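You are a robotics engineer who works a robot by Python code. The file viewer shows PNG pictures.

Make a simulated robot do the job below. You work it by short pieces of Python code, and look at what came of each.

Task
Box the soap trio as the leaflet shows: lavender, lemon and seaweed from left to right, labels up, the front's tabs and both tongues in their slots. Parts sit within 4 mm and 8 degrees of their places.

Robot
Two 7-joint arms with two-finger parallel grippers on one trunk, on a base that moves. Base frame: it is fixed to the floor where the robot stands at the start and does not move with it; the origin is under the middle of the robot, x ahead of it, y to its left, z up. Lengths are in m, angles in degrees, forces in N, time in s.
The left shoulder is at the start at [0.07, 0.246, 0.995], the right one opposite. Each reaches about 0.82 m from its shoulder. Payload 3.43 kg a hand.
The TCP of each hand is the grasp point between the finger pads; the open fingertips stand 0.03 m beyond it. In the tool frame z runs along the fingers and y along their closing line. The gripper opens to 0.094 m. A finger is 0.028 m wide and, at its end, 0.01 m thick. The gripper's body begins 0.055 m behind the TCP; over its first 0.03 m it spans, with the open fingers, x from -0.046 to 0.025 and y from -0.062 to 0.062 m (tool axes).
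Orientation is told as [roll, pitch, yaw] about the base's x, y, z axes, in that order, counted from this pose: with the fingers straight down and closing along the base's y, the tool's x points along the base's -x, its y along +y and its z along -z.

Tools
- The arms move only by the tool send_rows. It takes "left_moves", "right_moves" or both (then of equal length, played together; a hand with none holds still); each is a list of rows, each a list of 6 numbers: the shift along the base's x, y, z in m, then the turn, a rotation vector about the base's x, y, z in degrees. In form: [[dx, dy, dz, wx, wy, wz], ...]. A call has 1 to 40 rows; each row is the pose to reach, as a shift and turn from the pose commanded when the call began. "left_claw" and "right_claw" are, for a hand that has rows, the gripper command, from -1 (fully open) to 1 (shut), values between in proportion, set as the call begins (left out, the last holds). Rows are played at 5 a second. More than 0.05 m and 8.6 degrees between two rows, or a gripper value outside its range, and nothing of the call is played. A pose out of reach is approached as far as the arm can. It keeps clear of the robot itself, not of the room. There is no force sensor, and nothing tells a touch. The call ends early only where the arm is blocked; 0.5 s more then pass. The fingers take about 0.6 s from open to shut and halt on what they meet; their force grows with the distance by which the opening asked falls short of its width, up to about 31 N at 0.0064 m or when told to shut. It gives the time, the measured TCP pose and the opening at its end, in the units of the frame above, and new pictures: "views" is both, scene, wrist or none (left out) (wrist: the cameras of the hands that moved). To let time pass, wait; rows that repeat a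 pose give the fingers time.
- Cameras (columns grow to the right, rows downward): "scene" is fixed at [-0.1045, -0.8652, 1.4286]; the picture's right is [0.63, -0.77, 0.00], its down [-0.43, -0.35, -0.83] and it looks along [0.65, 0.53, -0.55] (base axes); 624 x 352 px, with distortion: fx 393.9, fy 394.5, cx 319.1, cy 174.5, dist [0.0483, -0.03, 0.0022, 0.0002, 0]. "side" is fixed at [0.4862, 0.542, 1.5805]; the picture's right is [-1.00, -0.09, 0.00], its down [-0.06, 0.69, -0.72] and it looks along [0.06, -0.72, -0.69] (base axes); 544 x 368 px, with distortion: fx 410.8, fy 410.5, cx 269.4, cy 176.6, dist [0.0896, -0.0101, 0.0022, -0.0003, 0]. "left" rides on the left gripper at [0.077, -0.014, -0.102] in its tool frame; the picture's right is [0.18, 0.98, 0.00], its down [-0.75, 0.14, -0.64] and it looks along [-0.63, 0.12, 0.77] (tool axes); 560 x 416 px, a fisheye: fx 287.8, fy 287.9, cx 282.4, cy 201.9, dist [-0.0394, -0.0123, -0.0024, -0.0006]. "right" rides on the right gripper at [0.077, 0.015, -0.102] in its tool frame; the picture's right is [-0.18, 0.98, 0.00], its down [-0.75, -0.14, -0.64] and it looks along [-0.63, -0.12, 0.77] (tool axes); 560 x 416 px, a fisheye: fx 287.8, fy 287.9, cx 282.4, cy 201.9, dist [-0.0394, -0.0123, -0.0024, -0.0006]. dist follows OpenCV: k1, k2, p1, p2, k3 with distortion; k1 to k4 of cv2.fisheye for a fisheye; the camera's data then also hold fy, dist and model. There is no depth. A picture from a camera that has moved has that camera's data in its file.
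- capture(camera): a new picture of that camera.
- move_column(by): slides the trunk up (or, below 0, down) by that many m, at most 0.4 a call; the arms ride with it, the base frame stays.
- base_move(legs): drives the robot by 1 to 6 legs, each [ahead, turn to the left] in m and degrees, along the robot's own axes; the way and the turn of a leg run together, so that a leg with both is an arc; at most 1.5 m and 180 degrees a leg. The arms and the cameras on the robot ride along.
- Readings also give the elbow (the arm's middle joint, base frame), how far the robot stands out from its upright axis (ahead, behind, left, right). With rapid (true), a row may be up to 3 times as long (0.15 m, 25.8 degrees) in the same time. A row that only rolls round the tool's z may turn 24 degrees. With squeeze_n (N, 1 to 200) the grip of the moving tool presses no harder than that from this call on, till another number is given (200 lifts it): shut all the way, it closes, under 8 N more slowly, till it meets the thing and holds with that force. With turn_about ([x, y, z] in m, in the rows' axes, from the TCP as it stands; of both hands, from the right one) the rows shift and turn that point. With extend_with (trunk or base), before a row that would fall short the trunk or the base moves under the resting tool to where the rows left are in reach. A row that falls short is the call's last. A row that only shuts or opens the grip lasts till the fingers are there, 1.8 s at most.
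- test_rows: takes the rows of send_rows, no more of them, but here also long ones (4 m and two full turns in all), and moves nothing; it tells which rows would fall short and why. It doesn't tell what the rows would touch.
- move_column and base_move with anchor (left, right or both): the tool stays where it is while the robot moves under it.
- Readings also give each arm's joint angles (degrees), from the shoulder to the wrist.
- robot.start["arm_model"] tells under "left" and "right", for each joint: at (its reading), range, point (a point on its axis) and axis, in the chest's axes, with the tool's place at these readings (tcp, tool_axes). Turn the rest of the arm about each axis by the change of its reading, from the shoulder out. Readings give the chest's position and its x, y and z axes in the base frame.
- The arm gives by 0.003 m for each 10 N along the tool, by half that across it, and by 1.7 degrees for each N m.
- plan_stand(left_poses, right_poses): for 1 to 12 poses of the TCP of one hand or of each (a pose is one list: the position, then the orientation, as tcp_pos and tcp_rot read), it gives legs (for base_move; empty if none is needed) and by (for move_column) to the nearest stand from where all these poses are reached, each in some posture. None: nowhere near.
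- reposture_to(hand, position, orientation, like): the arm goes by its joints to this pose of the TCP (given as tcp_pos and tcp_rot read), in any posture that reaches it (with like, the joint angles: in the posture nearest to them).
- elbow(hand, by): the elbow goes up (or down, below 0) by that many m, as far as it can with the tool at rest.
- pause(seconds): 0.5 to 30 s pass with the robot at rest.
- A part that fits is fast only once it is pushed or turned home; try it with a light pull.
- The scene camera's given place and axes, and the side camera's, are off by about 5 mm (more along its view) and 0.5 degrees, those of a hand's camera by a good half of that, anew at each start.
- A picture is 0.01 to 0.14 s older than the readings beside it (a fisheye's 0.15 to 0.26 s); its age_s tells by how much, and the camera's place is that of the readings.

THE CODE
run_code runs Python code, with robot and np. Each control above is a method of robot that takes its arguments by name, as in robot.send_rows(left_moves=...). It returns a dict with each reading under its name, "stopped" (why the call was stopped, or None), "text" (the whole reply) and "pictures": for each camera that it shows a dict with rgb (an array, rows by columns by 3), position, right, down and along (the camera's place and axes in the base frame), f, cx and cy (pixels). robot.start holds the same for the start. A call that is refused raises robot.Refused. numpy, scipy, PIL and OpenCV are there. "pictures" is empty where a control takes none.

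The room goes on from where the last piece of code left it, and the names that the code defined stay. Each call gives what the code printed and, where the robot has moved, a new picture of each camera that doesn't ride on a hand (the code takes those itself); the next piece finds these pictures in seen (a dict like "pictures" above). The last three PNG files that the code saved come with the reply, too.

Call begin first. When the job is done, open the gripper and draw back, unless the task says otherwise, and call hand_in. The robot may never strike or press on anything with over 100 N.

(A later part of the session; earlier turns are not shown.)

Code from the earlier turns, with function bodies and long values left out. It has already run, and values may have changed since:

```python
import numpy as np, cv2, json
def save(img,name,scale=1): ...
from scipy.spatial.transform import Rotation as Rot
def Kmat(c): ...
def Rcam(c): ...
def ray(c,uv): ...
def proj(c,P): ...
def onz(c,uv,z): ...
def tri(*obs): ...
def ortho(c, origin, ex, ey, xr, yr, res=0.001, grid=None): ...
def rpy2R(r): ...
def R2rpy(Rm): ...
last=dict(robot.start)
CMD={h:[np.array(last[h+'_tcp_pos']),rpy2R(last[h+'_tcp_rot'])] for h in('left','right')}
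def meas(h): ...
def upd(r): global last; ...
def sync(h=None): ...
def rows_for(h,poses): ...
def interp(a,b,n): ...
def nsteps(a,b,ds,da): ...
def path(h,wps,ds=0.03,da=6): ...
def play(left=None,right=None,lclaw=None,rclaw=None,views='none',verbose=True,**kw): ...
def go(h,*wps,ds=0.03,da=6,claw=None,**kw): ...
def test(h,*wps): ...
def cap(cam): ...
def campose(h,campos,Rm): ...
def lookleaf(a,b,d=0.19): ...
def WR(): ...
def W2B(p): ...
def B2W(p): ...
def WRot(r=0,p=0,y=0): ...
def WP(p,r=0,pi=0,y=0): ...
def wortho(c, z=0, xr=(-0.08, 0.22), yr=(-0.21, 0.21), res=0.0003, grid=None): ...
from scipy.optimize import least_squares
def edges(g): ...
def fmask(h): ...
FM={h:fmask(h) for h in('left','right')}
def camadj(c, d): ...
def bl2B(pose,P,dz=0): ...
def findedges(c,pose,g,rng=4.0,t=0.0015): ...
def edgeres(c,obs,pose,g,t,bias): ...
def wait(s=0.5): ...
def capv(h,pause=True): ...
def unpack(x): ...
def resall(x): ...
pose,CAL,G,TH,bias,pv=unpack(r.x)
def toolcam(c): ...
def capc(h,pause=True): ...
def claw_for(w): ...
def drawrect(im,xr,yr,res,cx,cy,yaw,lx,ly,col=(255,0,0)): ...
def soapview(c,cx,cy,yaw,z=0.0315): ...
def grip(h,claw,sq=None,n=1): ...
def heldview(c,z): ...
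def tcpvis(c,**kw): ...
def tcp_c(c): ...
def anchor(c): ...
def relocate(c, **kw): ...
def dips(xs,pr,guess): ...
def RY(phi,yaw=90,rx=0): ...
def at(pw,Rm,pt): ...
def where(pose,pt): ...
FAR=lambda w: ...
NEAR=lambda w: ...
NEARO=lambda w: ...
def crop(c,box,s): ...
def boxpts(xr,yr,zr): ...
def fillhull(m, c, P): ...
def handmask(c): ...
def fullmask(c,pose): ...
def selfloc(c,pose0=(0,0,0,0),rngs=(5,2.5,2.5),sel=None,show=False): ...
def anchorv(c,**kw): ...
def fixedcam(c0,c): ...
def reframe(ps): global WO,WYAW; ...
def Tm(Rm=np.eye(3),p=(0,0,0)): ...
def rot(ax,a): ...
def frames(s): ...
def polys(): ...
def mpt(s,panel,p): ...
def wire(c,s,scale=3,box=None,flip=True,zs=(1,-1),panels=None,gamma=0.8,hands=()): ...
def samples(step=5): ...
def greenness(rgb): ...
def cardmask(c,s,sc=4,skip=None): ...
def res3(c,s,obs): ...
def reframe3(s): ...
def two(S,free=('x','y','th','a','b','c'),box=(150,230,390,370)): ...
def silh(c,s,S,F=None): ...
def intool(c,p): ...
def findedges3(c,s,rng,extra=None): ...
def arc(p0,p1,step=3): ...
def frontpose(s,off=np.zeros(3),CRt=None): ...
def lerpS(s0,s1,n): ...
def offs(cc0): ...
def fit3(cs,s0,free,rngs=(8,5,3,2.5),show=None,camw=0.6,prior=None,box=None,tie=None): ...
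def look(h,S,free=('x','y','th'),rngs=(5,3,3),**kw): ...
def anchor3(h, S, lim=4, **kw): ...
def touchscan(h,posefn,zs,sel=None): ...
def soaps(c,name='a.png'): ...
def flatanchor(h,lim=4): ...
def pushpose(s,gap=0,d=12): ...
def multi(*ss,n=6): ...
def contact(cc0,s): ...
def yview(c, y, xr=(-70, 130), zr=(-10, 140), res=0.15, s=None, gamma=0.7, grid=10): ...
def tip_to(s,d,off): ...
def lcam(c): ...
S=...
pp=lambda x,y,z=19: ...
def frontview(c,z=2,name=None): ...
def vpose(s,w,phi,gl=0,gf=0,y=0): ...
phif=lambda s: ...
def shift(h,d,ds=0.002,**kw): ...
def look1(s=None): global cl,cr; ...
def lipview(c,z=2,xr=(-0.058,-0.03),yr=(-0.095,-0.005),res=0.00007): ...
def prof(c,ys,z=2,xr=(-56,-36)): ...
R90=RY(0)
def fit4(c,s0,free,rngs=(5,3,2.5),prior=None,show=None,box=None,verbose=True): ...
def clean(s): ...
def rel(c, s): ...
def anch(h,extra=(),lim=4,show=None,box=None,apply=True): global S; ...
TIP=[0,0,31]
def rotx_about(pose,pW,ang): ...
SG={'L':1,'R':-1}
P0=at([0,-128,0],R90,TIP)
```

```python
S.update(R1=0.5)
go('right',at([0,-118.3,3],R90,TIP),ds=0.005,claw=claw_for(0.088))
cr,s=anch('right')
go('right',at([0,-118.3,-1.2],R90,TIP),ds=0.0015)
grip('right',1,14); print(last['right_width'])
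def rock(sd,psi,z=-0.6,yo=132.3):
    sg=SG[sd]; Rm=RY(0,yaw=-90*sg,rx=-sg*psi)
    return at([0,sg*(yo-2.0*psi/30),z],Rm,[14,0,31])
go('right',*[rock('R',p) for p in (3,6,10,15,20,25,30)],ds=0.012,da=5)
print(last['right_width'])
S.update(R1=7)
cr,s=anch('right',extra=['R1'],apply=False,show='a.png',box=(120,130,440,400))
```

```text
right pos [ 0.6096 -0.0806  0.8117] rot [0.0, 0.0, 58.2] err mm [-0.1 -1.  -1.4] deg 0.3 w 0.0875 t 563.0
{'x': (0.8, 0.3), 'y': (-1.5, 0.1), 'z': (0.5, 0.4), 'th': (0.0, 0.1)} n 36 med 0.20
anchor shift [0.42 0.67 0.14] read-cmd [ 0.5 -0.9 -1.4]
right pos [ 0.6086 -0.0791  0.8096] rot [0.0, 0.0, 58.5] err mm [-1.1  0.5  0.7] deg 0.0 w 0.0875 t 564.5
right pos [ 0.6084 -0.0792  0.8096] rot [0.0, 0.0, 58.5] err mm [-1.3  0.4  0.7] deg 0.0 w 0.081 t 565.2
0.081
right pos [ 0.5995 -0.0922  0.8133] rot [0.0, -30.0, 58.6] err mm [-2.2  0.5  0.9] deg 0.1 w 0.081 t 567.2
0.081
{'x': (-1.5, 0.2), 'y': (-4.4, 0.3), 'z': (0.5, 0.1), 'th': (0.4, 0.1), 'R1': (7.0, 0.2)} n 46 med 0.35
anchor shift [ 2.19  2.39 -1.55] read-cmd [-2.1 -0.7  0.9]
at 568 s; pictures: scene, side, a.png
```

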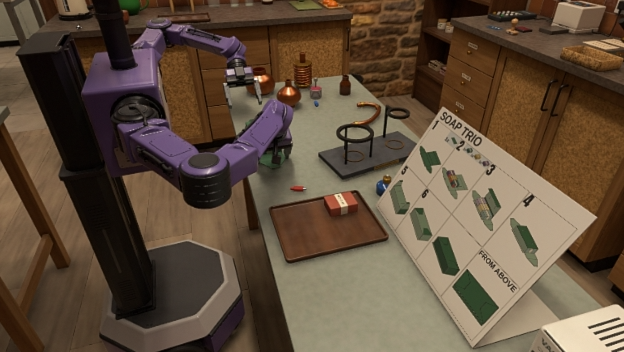

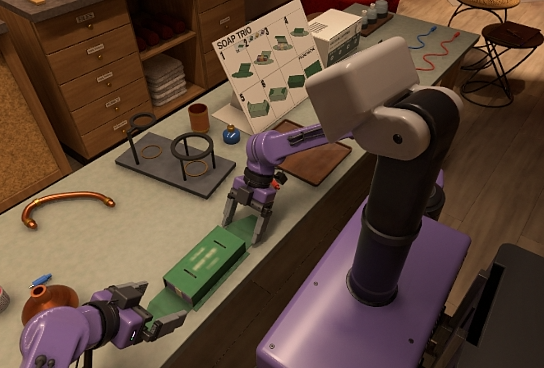

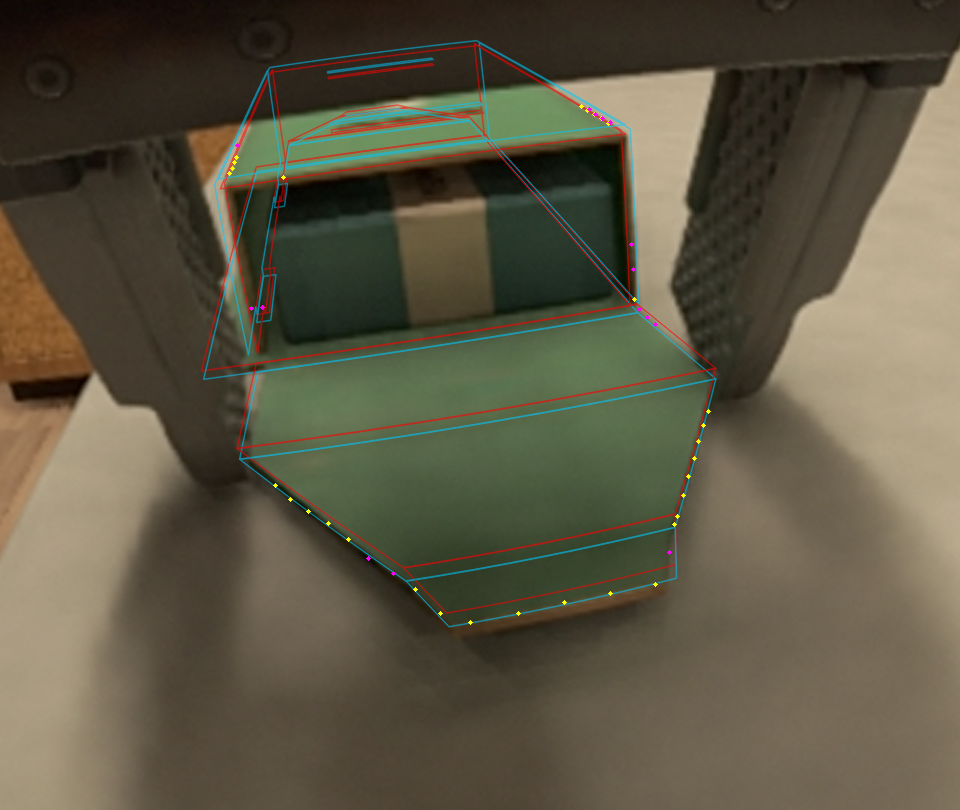

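```python
P0=tuple(CMD['right'])
go('right',*[rotx_about(P0,[0,-90.7,1],-b) for b in arc(0,44,4)],ds=0.012,da=5)
print(last['right_width'])
S.update(R1=51,y=-3,x=-0.5)
cr,s=anch('right',extra=['R1'],apply=False,show='a.png',box=(120,130,440,400))
cl=lcam(capc('left')); save(wire(cl,clean(s),3,box=(140,170,360,380)),'b.png')
```

```text
right pos [ 0.6188 -0.0634  0.8313] rot [0.2, 14.2, 58.5] err mm [-0.8 -0.1 -1.9] deg 0.3 w 0.0814 t 570.3
0.0814
{'x': (-1.7, 0.4), 'y': (0.4, 0.3), 'z': (0.3, 0.5), 'th': (0.7, 0.2), 'R1': (44.9, 0.3)} n 34 med 0.39
anchor shift [ 2.   -1.16 -0.87] read-cmd [-0.5 -0.7 -1.9]
at 571 s; pictures: scene, side, a.png, b.png
```

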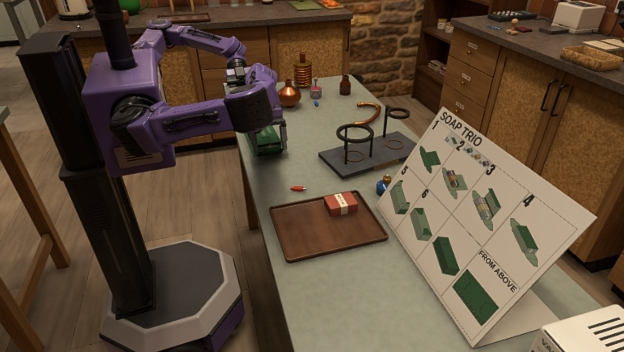

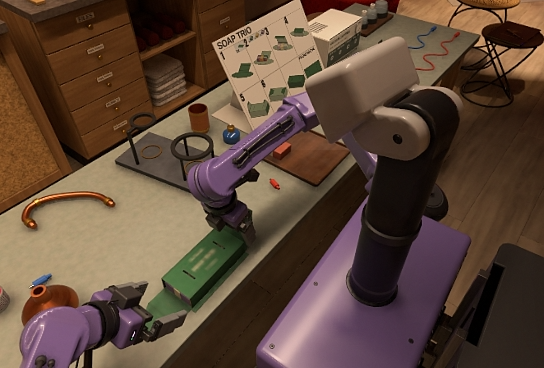

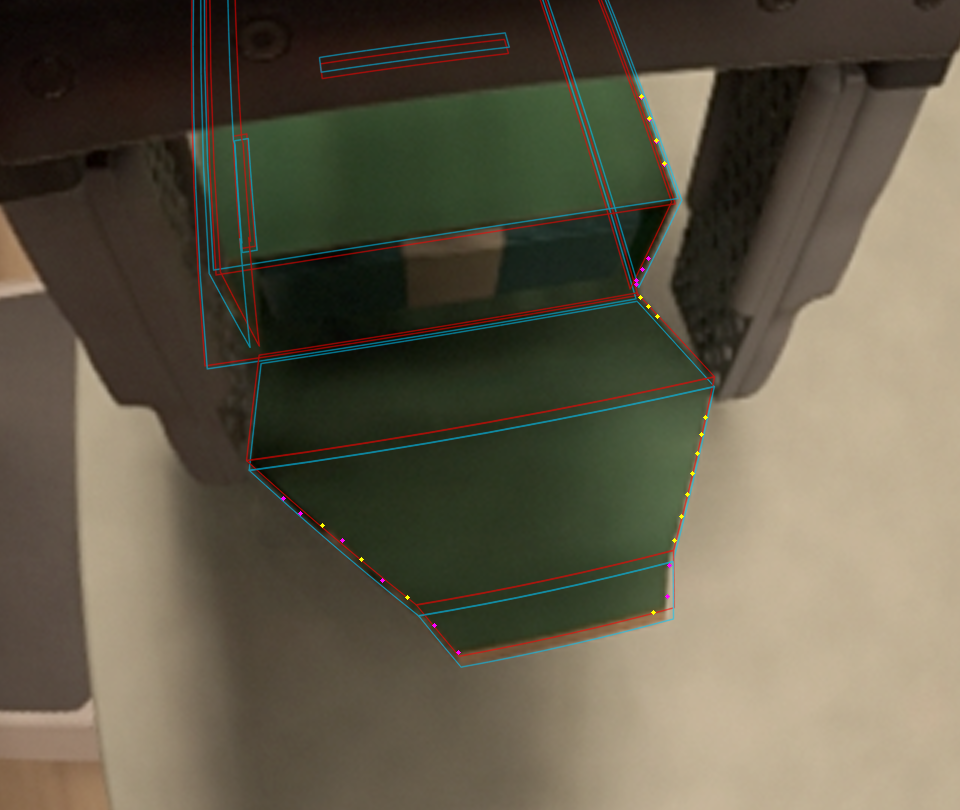

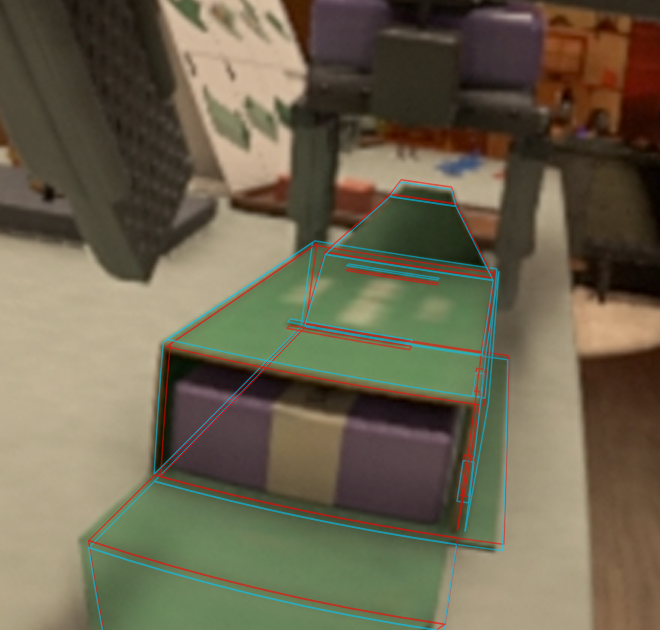

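```python
P0=tuple(CMD['right']); piv=where(P0,[14,0,31]); print(piv)
wps=[rotx_about(rotx_about(P0,piv,28*f),[0,-89,1],-7*f) for f in np.linspace(0,1,8)[1:]]
go('right',*wps,ds=0.012,da=5); print(last['right_width'])
S.update(R1=55,y=0,x=-0.5)
cr,s=anch('right',extra=['R1'],apply=False,show='a.png',box=(120,130,440,400))
cl=lcam(capc('left')); save(wire(cl,clean(s),3,box=(140,170,360,380)),'b.png')
```

```text
[   0.     -120.2973   27.3575]
right pos [ 0.6144 -0.071   0.8429] rot [0.0, -6.9, 58.6] err mm [-1.3 -1.3  0.3] deg 0.1 w 0.0814 t 573.0
0.0814
{'x': (0.4, 0.2), 'y': (6.2, 0.3), 'z': (6.3, 0.3), 'th': (-1.8, 0.2), 'R1': (35.4, 0.6)} n 45 med 0.29
anchor shift [-1.08 -7.17 -6.68] read-cmd [-0.3 -1.6  0.3]
at 574 s; pictures: scene, side, a.png, b.png
```

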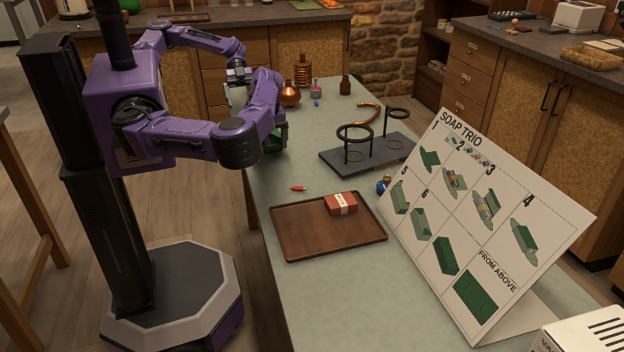

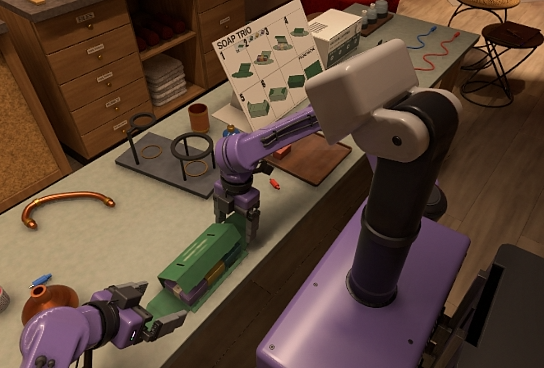

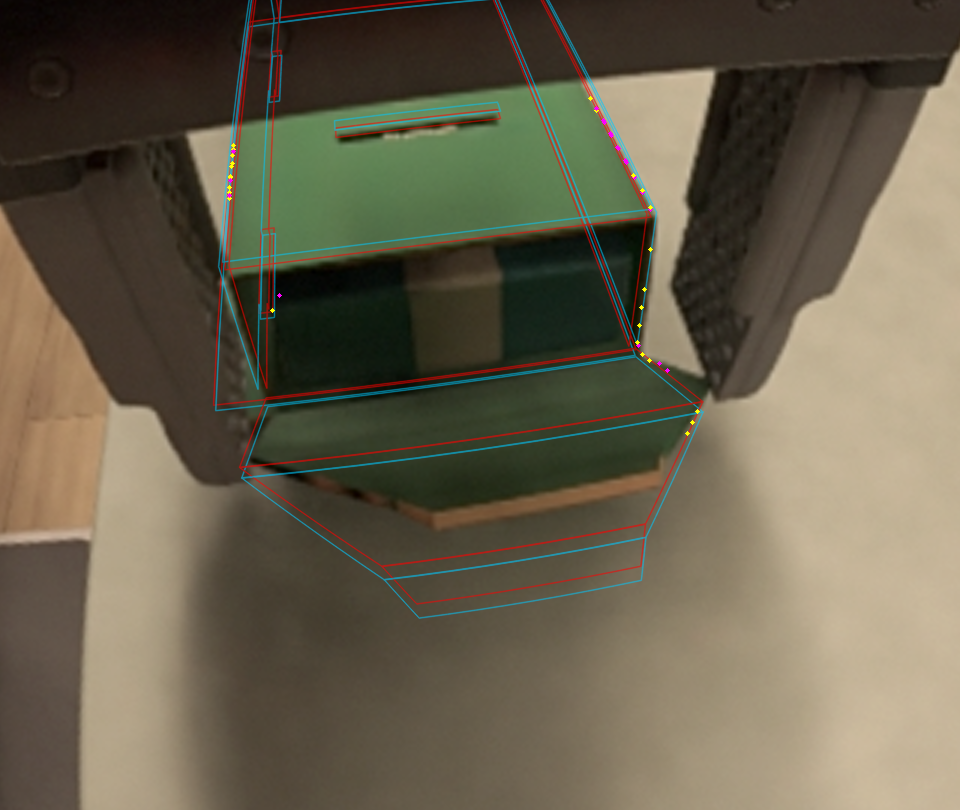

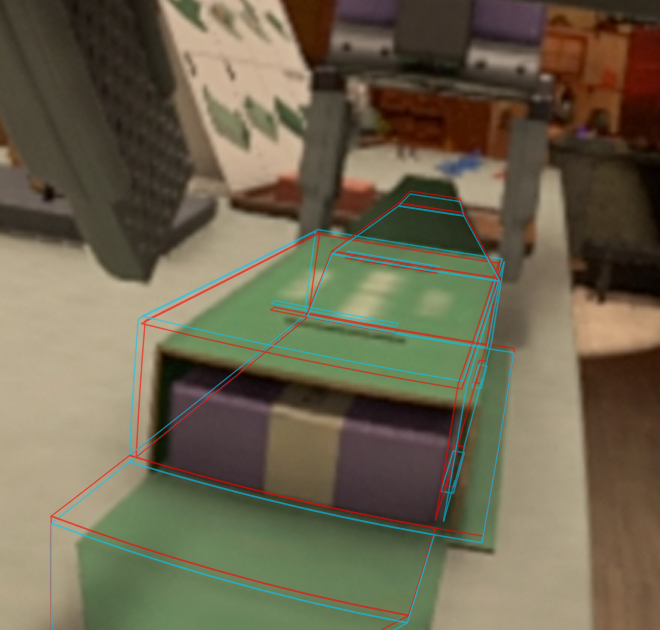

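```python
cr=capc('right'); cl=lcam(capc('left')); print(last['right_width'])
save(crop(cr,(100,120,460,410),3),'a.png'); save(crop(cl,(140,150,360,400),4),'b.png')
c=robot.capture(camera='side'); save(c['pictures']['side']['rgb'][160:360,110:310],'c.png',5)
```

```text
0.0814
at 575 s; pictures: scene, side, a.png, b.png, c.png
```

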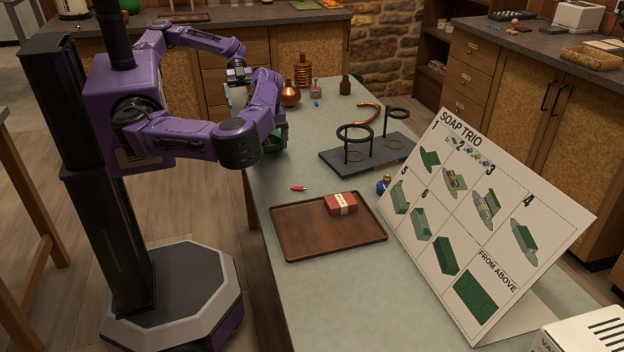

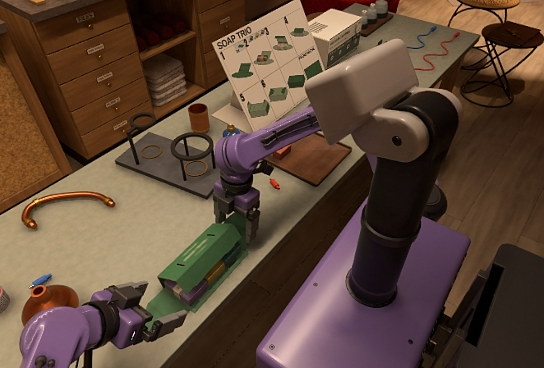

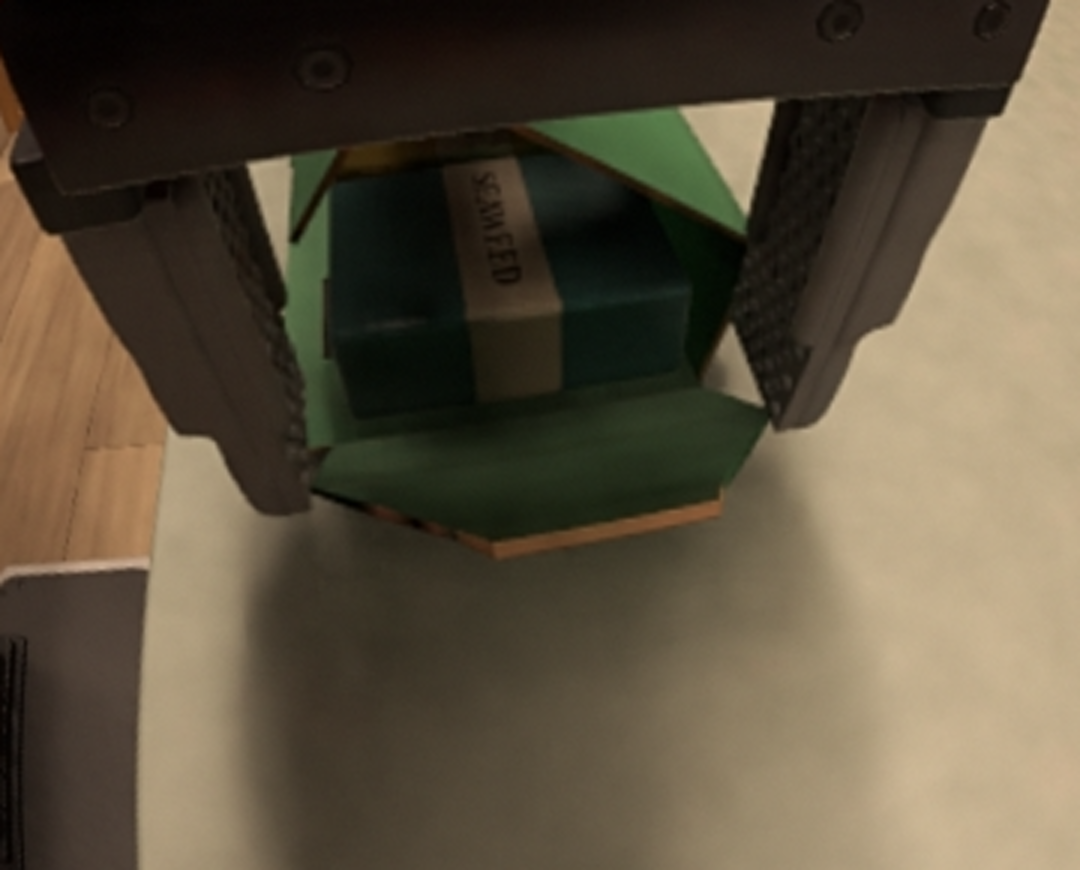

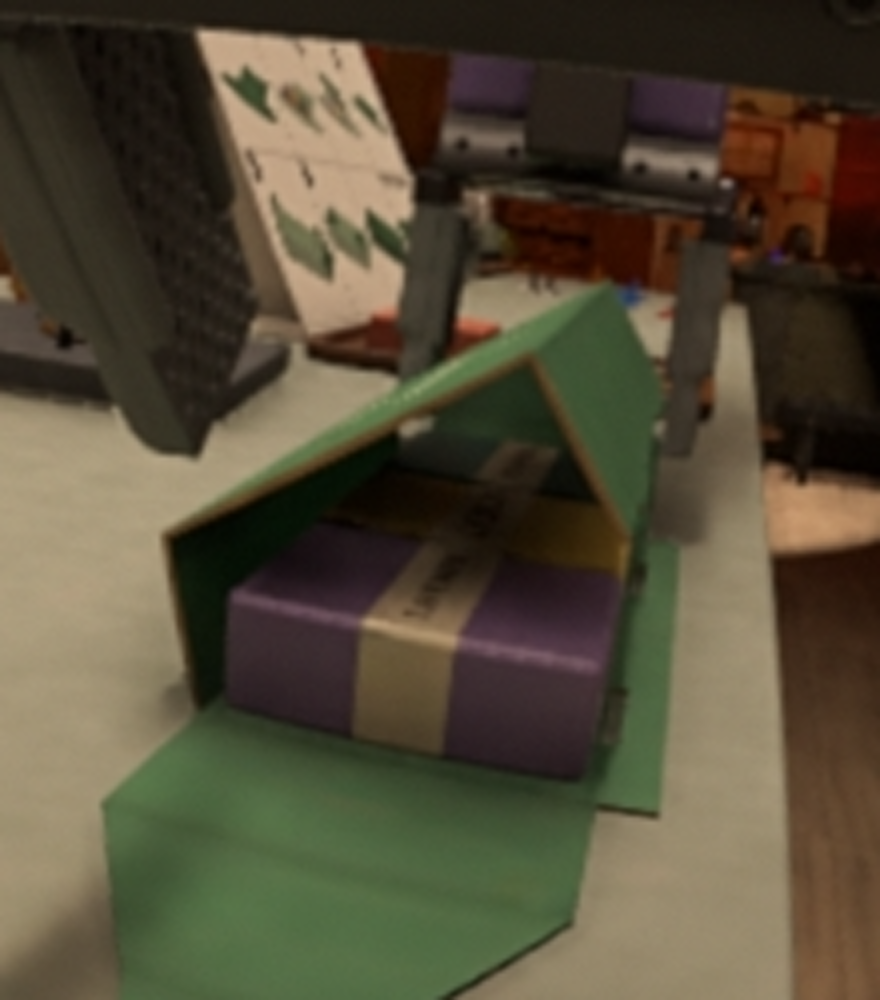

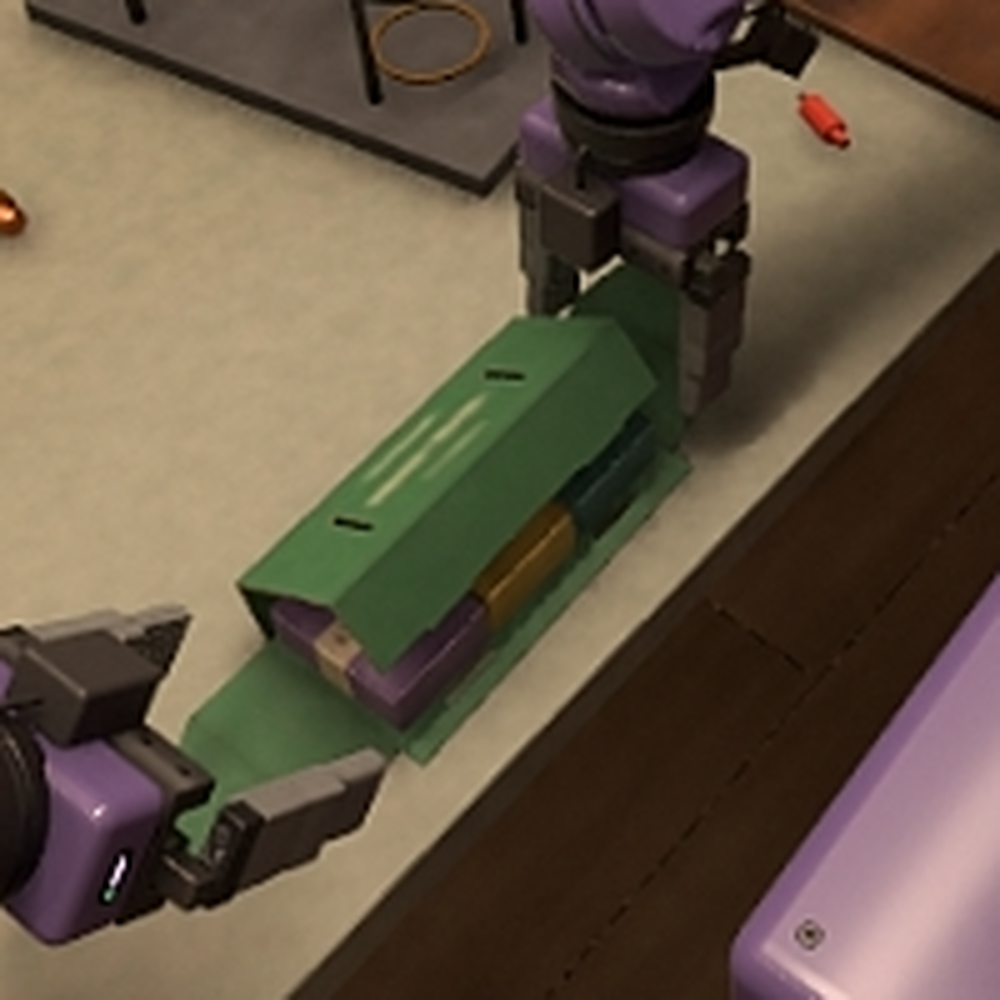

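```python
P0=tuple(CMD['right'])
def mv(pose,d): return (pose[0]+WR()@np.array(d)/1e3,pose[1])
go('right',*[mv(rotx_about(P0,[0,-89.5,4],20*f),[0,0,-3.3*min(1,2*f)]) for f in np.linspace(0,1,7)[1:]],ds=0.004,da=3)
cl=lcam(capc('left')); save(crop(cl,(140,150,360,400),4),'b.png')
grip('right',-1,25)
shift('right',[0,-15,30],ds=0.01)
S.update(a=77,b=66,c=89,R1=28,x=0,y=0)
cr,s=anch('right',extra=['R1'],apply=False,show='a.png',box=(120,130,440,400))
```

```text
right pos [ 0.6053 -0.0867  0.8299] rot [0.0, -27.0, 58.6] err mm [-0.4 -0.5  0.1] deg 0.1 w 0.0814 t 578.1
right pos [ 0.6054 -0.0868  0.8298] rot [0.0, -27.0, 58.6] err mm [-0.3 -0.6  0. ] deg 0.1 w 0.0941 t 579.1
right pos [ 0.5951 -0.0989  0.8597] rot [0.0, -27.0, 58.6] err mm [-2.7  0.1 -0.1] deg 0.1 w 0.0941 t 580.4
{'x': (1.6, 0.1), 'y': (1.3, 0.3), 'z': (-1.0, 0.1), 'th': (-0.3, 0.0), 'R1': (25.8, 0.3)} n 179 med 0.67
anchor shift [-1.21 -2.12  0.27] read-cmd [-2.2 -1.3 -0.2]
at 581 s; pictures: scene, side, b.png, a.png
```

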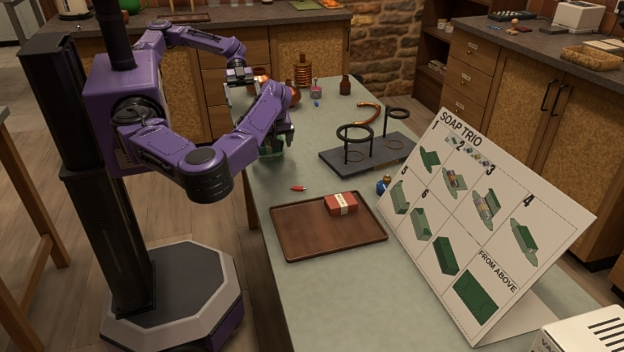

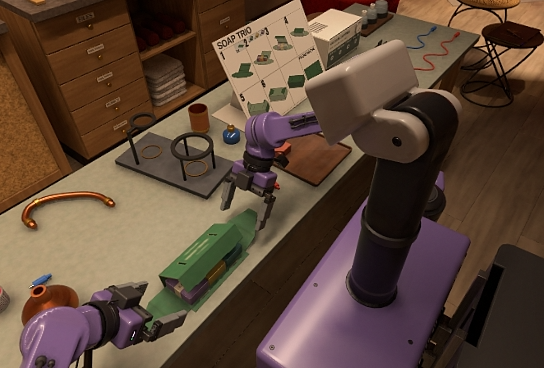

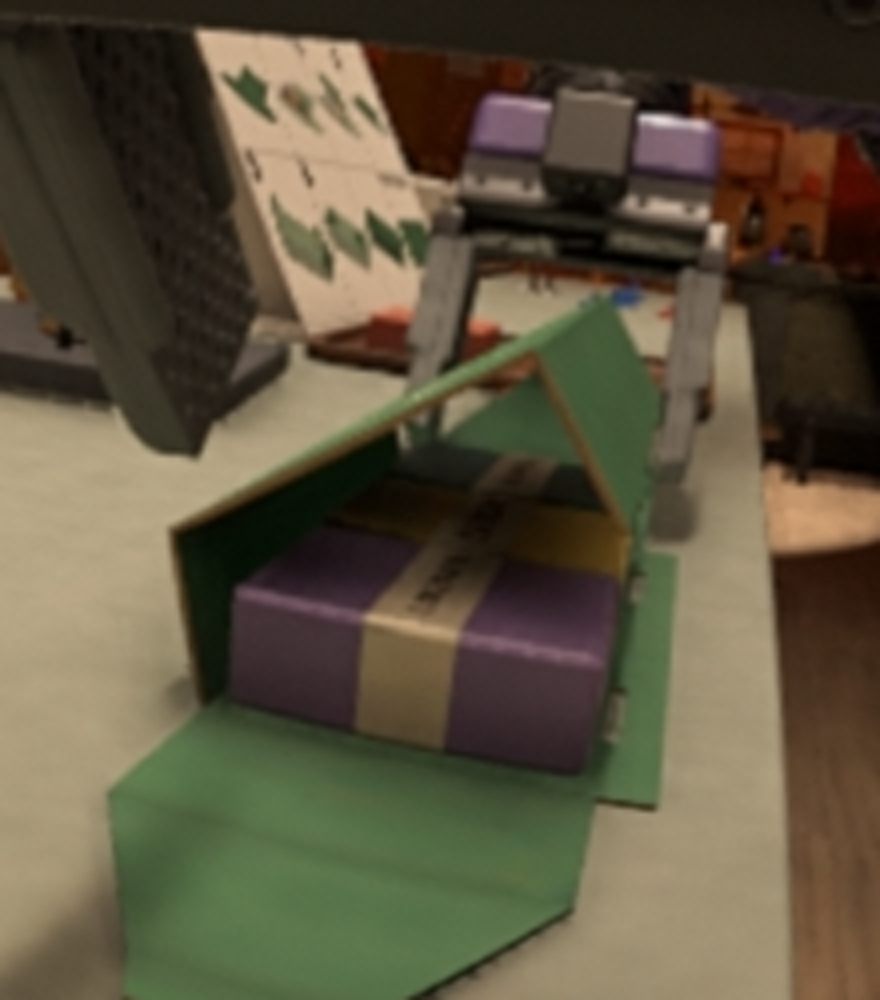

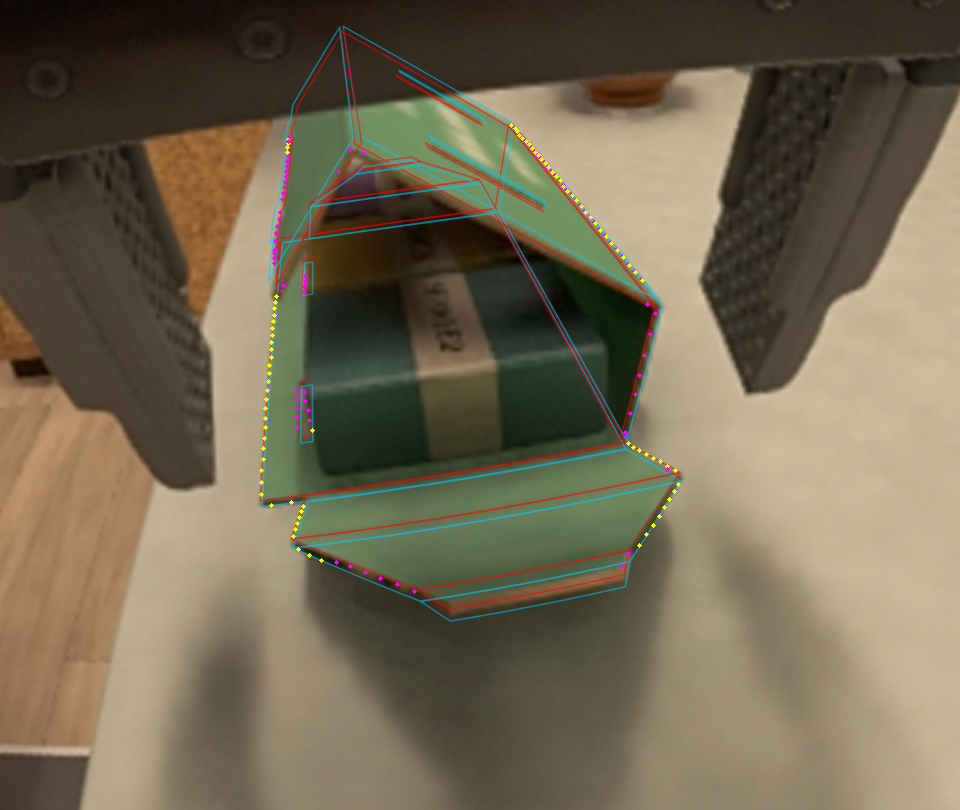

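```python
S.update(R1=26)
shift('right',[0,0,80],ds=0.03)
go('right',at([-20,-70,150],RY(0,yaw=45),TIP),claw=1)
go('right',pp(-80,0,130),pp(-70,0,40),ds=0.02)
cr=capc('right'); s=fit4(cr,S,['x','y','z','th','R1'],show='b.png'); print(rel(cr,s)-B2W(CMD['right'][0])*1e3)
def frontview2(c,s,z=2):
    c2=dict(c); Q=Rot.from_euler('z',-s['th'],degrees=True).as_matrix()
    c2['position']=W2B(Q@(B2W(c['position'])-np.array([s['x'],s['y'],s['z']])/1e3))
    for k in('right','down','along'): c2[k]=Q@c[k]
    c2['rgb']=(255*(c['rgb']/255.)**0.7).astype(np.uint8)
    return wortho(c2,z/1e3,(-0.06,-0.02),(-0.1,0.1),0.00015,0.005)
save(np.vstack([frontview2(cr,s,2),frontview2(cr,s,29)]),'a.png')
```

```text
right pos [ 0.5976 -0.1     0.94  ] rot [-0.1, -27.0, 58.6] err mm [-0.2 -1.   0.2] deg 0.1 w 0.0941 t 581.9
right pos [ 0.6159 -0.03    0.9598] rot [0.2, -0.1, 13.5] err mm [-1.9 -2.1 -0.3] deg 0.2 w 0.0001 t 584.3
right pos [0.5893 0.0719 0.841 ] rot [-0.1, -24.7, -31.3] err mm [-0.4  0.6 -0.3] deg 0.3 w 0.0001 t 587.6
{'x': (-0.3, 0.2), 'y': (0.9, 0.2), 'z': (1.2, 0.2), 'th': (-0.4, 0.1), 'R1': (25.9, 0.1)} n 121 med 0.30
[-0.3106 -1.3017 -0.1629]
at 588 s; pictures: scene, side, b.png, a.png
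```

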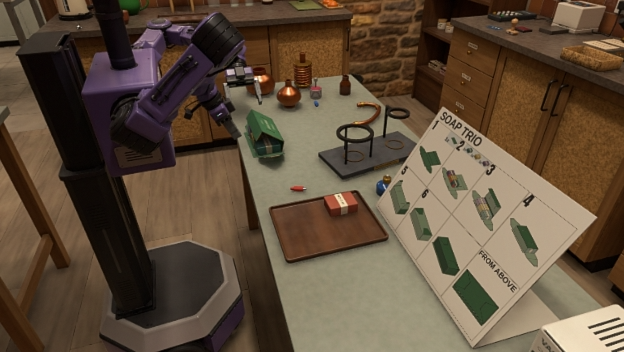

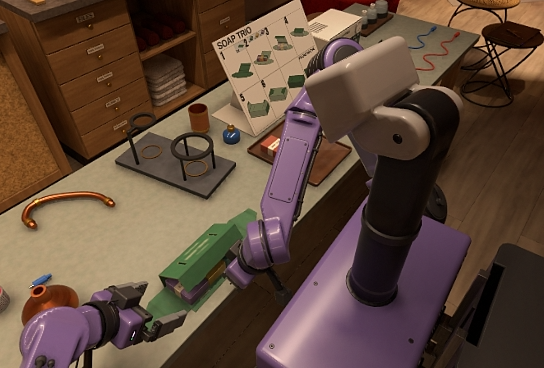

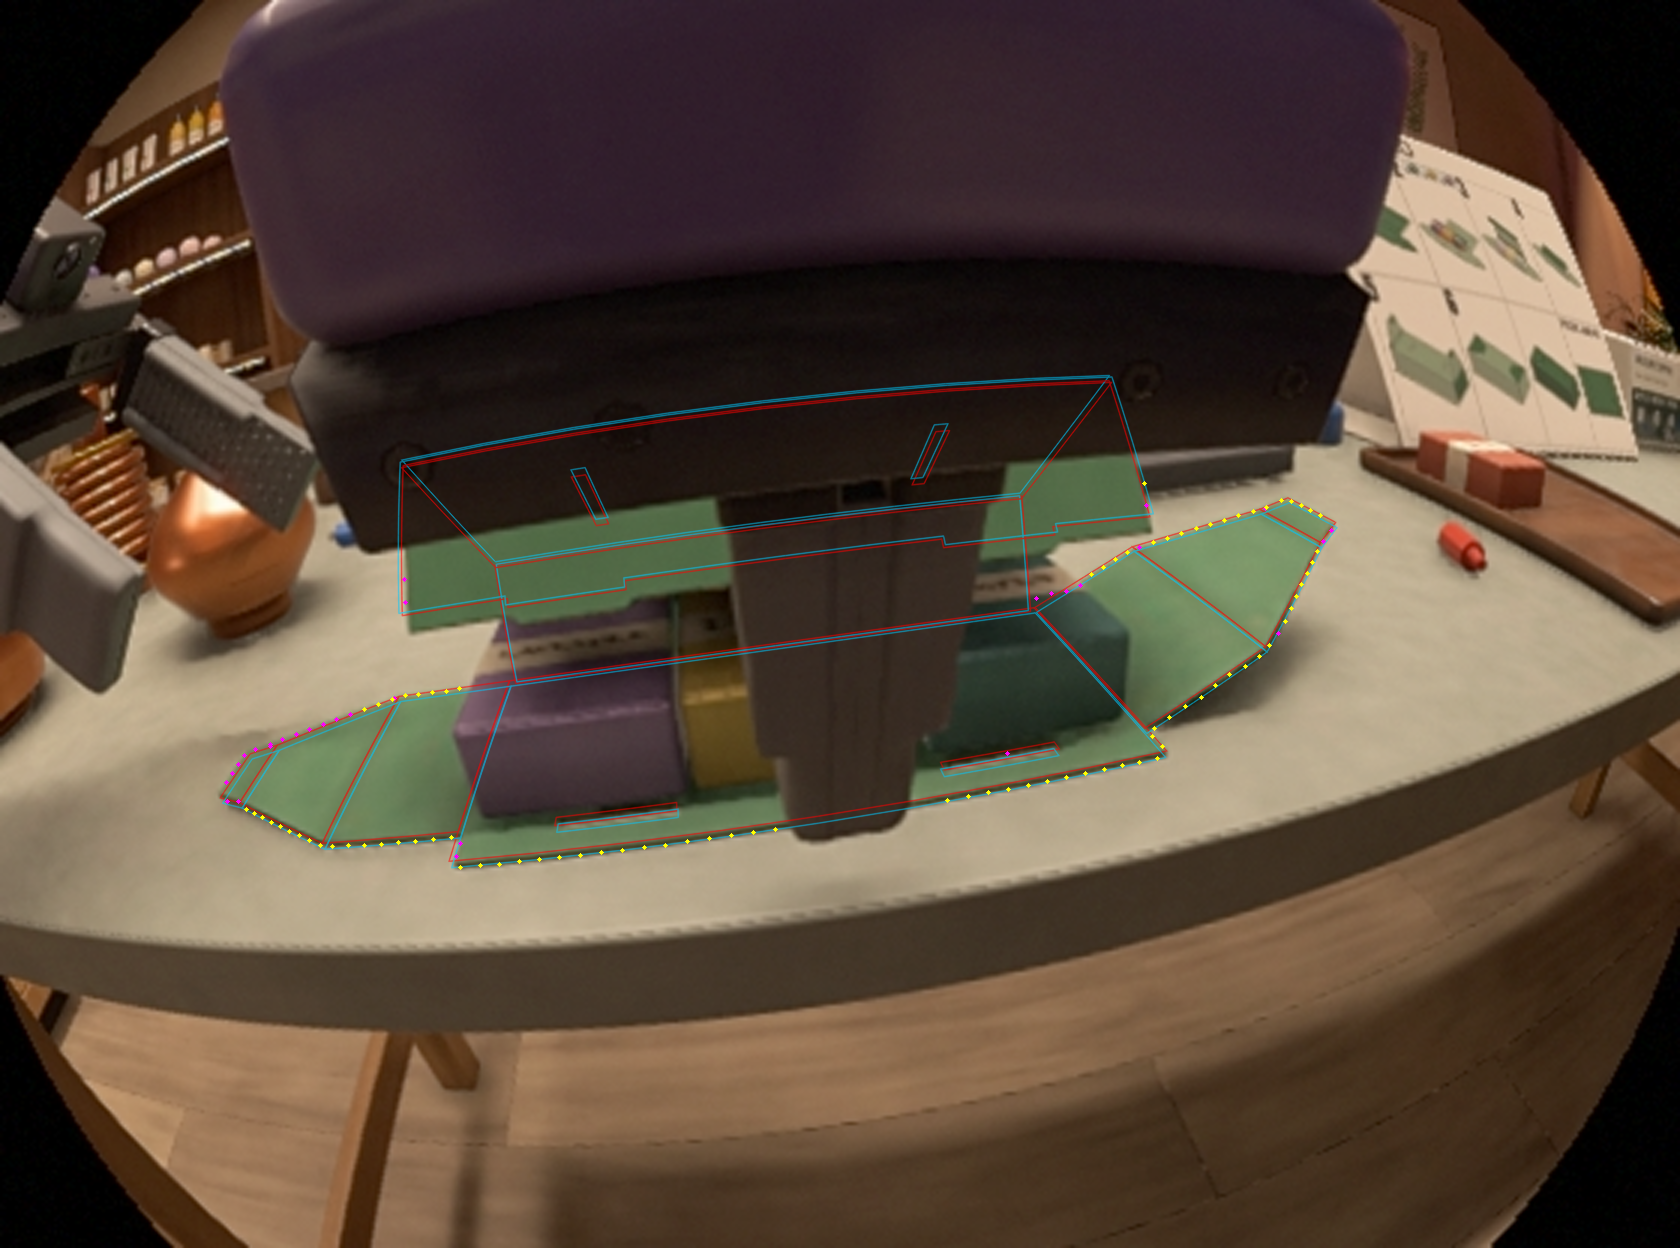

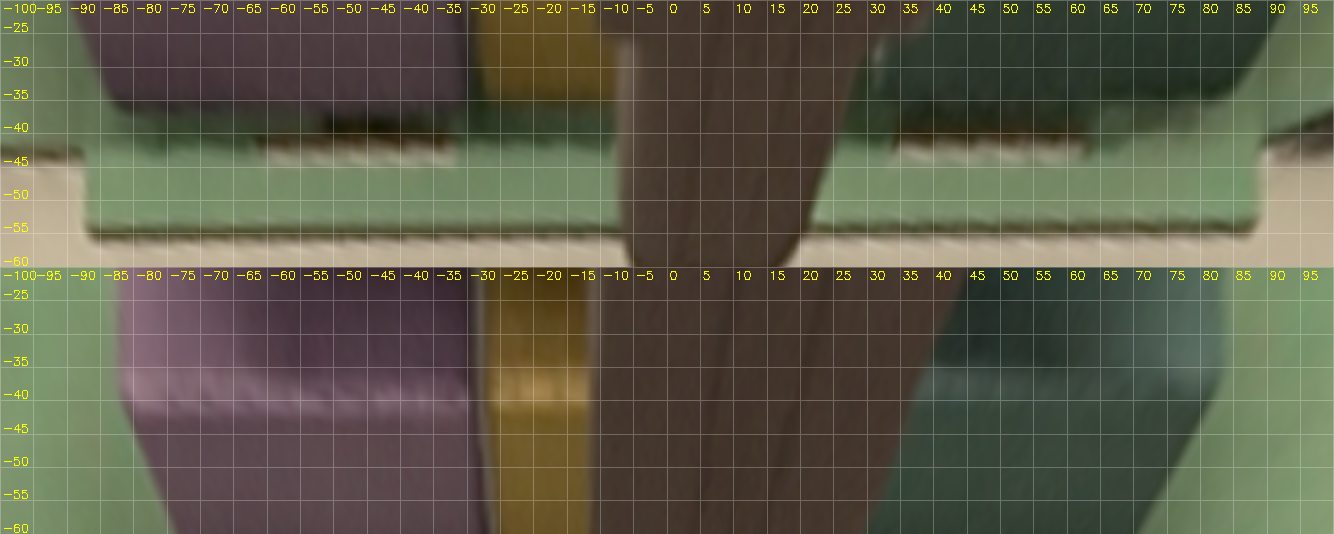

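```python
LEFTF=None
S.update(a=77,b=69,c=89,x=0,y=0,z=0,th=0)
E=edges(G); print([(i,np.round(e[0],3) if hasattr(e[0],'__len__') else e[0],np.round(e[1],3)) for i,e in enumerate(E)])
```

```text
[(0, array([-0.053,  0.002]), array([-0.053,  0.084])), (1, array([-0.048,  0.089]), array([-0.044,  0.089])), (2, array([-0.041,  0.092]), array([-0.041,  0.126])), (3, array([0.041, 0.09 ]), array([0.041, 0.126])), (4, array([0.039, 0.134]), array([0.021, 0.166])), (5, array([-0.039,  0.134]), array([-0.021,  0.166])), (6, array([-0.01 ,  0.182]), array([0.01 , 0.182])), (7, array([0.045, 0.087]), array([0.12 , 0.087])), (8, array([0.12 , 0.087]), array([0.194, 0.087])), (9, array([0.199, 0.002]), array([0.199, 0.03 ])), (10, array([0.199, 0.065]), array([0.199, 0.082])), (11, array([0.201, 0.039]), array([0.201, 0.056])), (12, array([-0.043,  0.037]), array([-0.043,  0.058])), (13, array([-0.039,  0.037]), array([-0.039,  0.058])), (14, array([0.106, 0.045]), array([0.134, 0.045])), (15, array([0.106, 0.049]), array([0.134, 0.049])), (16, array([-0.053, -0.002]), array([-0.053, -0.084])), (17, array([-0.048, -0.089]), array([-0.044, -0.089])), (18, array([-0.041, -0.092]), array([-0.041, -0.126])), (19, array([ 0.041, -0.09 ]), array([ 0.041, -0.126])), (20, array([ 0.039, -0.134]), array([ 0.021, -0.166])), (21, array([-0.039, -0.134]), array([-0.021, -0.166])), (22, array([-0.01 , -0.182]), array([ 0.01 , -0.182])), (23, array([ 0.045, -0.087]), array([ 0.12 , -0.087])), (24, array([ 0.12 , -0.087]), array([ 0.194, -0.087])), (25, array([ 0.199, -0.002]), array([ 0.199, -0.03 ])), (26, array([ 0.199, -0.065]), array([ 0.199, -0.082])), (27, array([ 0.201, -0.039]), array([ 0.201, -0.056])), (28, array([-0.043, -0.037]), array([-0.043, -0.058])), (29, array([-0.039, -0.037]),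 array([-0.039, -0.058])), (30, array([ 0.106, -0.045]), array([ 0.134, -0.045])), (31, array([ 0.106, -0.049]), array([ 0.134, -0.049]))]
at 588 s; pictures: none, as the robot has not moved
```

```python
def selfloc2(c,sel,pose0=(0,0,0,0),rngs=(5,2.5,2.5),show=False):
    pose=np.array(pose0,float); h=c.get('hand'); keep=FM.get(h)
    for rng in rngs:
        if h: FM[h]=fullmask(c,pose)
        obs=[o for o in findedges(c,pose,G,rng) if o[0] in sel]
        o2=[o for o in obs if o[0]%16<12] if rng>3 else obs
        p0=np.array(pose0,float)
        r=least_squares(lambda q:np.r_[edgeres(c,o2,q,G,TH,-0.24),(q-p0)*np.array([.1,.1,.3,.3])],pose,loss='cauchy',f_scale=0.3); pose=r.x
    if h: FM[h]=keep
    if show:
        im=cv2.resize(c['rgb'],None,fx=3,fy=3,interpolation=cv2.INTER_CUBIC)
        for o,e in zip(obs,r.fun): cv2.circle(im,tuple(np.round(o[1]*3+1).astype(int)),2,(255,0,0) if abs(e)>0.5 else (0,255,255),-1)
        save(im[::-1,::-1],show)
    return pose,len(obs),np.median(abs(r.fun))
LF=[0,1,2,3,4,5,6,12,16,17,28]
ps,n,e=selfloc2(cr,LF); print(ps,n,e, (meas('right')[0]-CMD['right'][0])@WR()*1e3)
reframe([ps[0],ps[1],ps[2]])
go('right',pp(-85,0,150),claw=claw_for(0.030))
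P0=vpose(S,30,phif(S),5,5)
go('right',mv(P0,[0,0,50])); go('right',P0,ds=0.015)
cl=lcam(capc('left')); save(wire(cl,S,3,box=(140,120,360,380)),'a.png')
ss=[S,dict(S,a=87,b=79),dict(S,a=88.5,b=88)]
go('right',*[vpose(s,30,phif(s)) for s in [S]+multi(*ss,n=6)],ds=0.005,da=3)
look1()
```

```text
[-1.4186  1.513  -0.2813  1.6131] 79 0.16752076238957925 [-1.0121  0.0432  0.0083]
frame [0.671  0.0234 0.7791] -31.75020161627357
right pos [0.5752 0.0808 0.952 ] rot [0.0, -24.7, -31.3] err mm [-1.5 -0.8  0.7] deg 0.3 w 0.0297 t 589.4
right pos [0.6549 0.033  0.9389] rot [-3.3, 0.0, 58.2] err mm [-1.7  0.7 -0.5] deg 0.2 w 0.0297 t 593.1
right pos [0.6544 0.0318 0.8889] rot [-3.2, -0.1, 58.2] err mm [-2.2 -0.5 -0.5] deg 0.3 w 0.0297 t 594.4
right pos [0.6386 0.0424 0.8508] rot [-14.7, -0.1, 58.1] err mm [-2.7  0.6  1. ] deg 0.3 w 0.0297 t 598.2
at 599 s; pictures: scene, side, a.png, b.png, c.png
```

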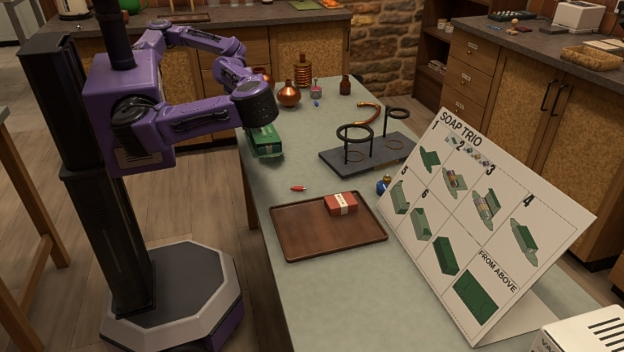

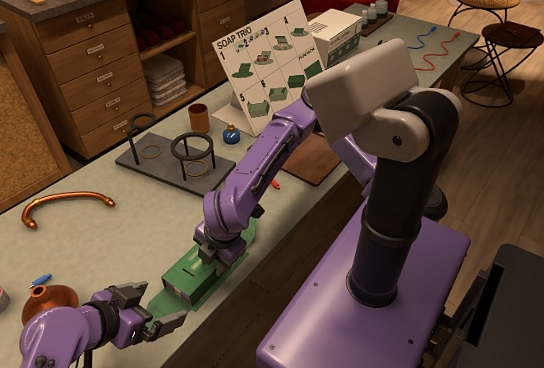

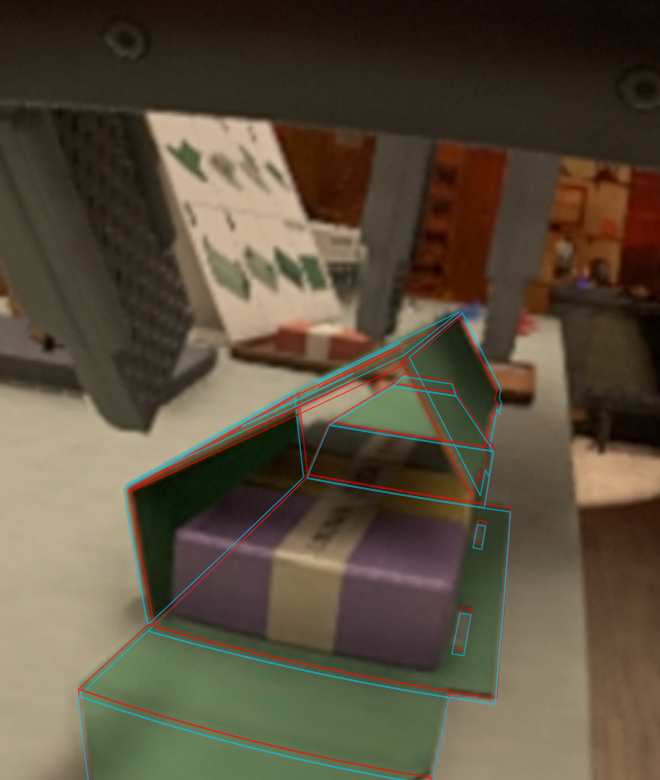

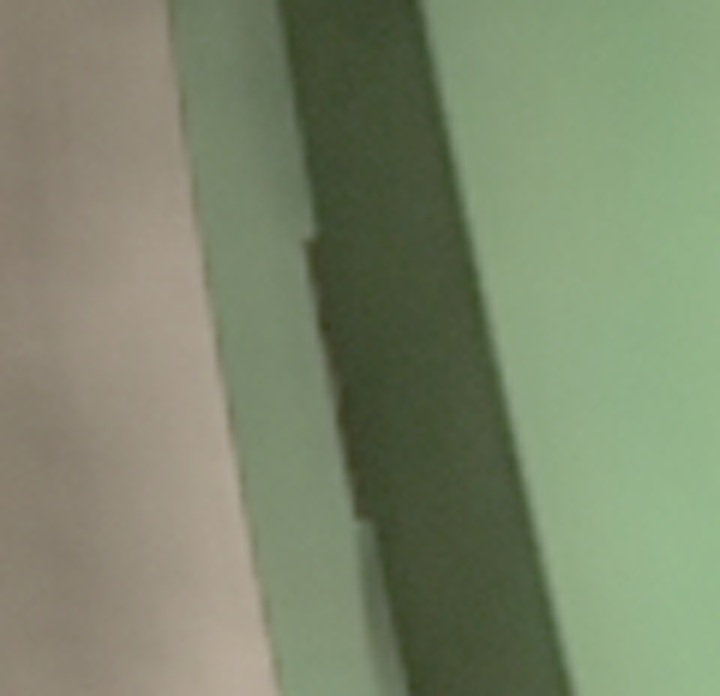

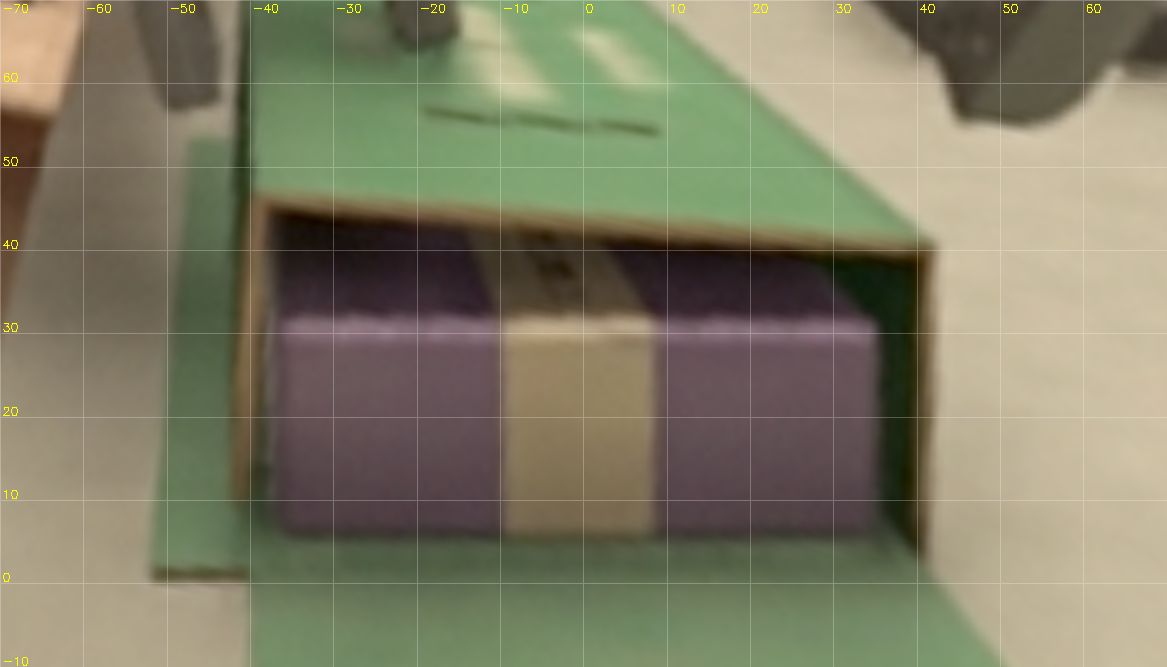

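```python
shift('right',[-0.3,0,-2.0],ds=0.001); look1(); save(lipview(cr),'a.png')
```

```text
right pos [0.6399 0.0421 0.8497] rot [-14.7, -0.1, 58.1] err mm [-1.1  0.2  1.9] deg 0.3 w 0.0297 t 600.2
at 601 s; pictures: scene, side, b.png, c.png, a.png
```

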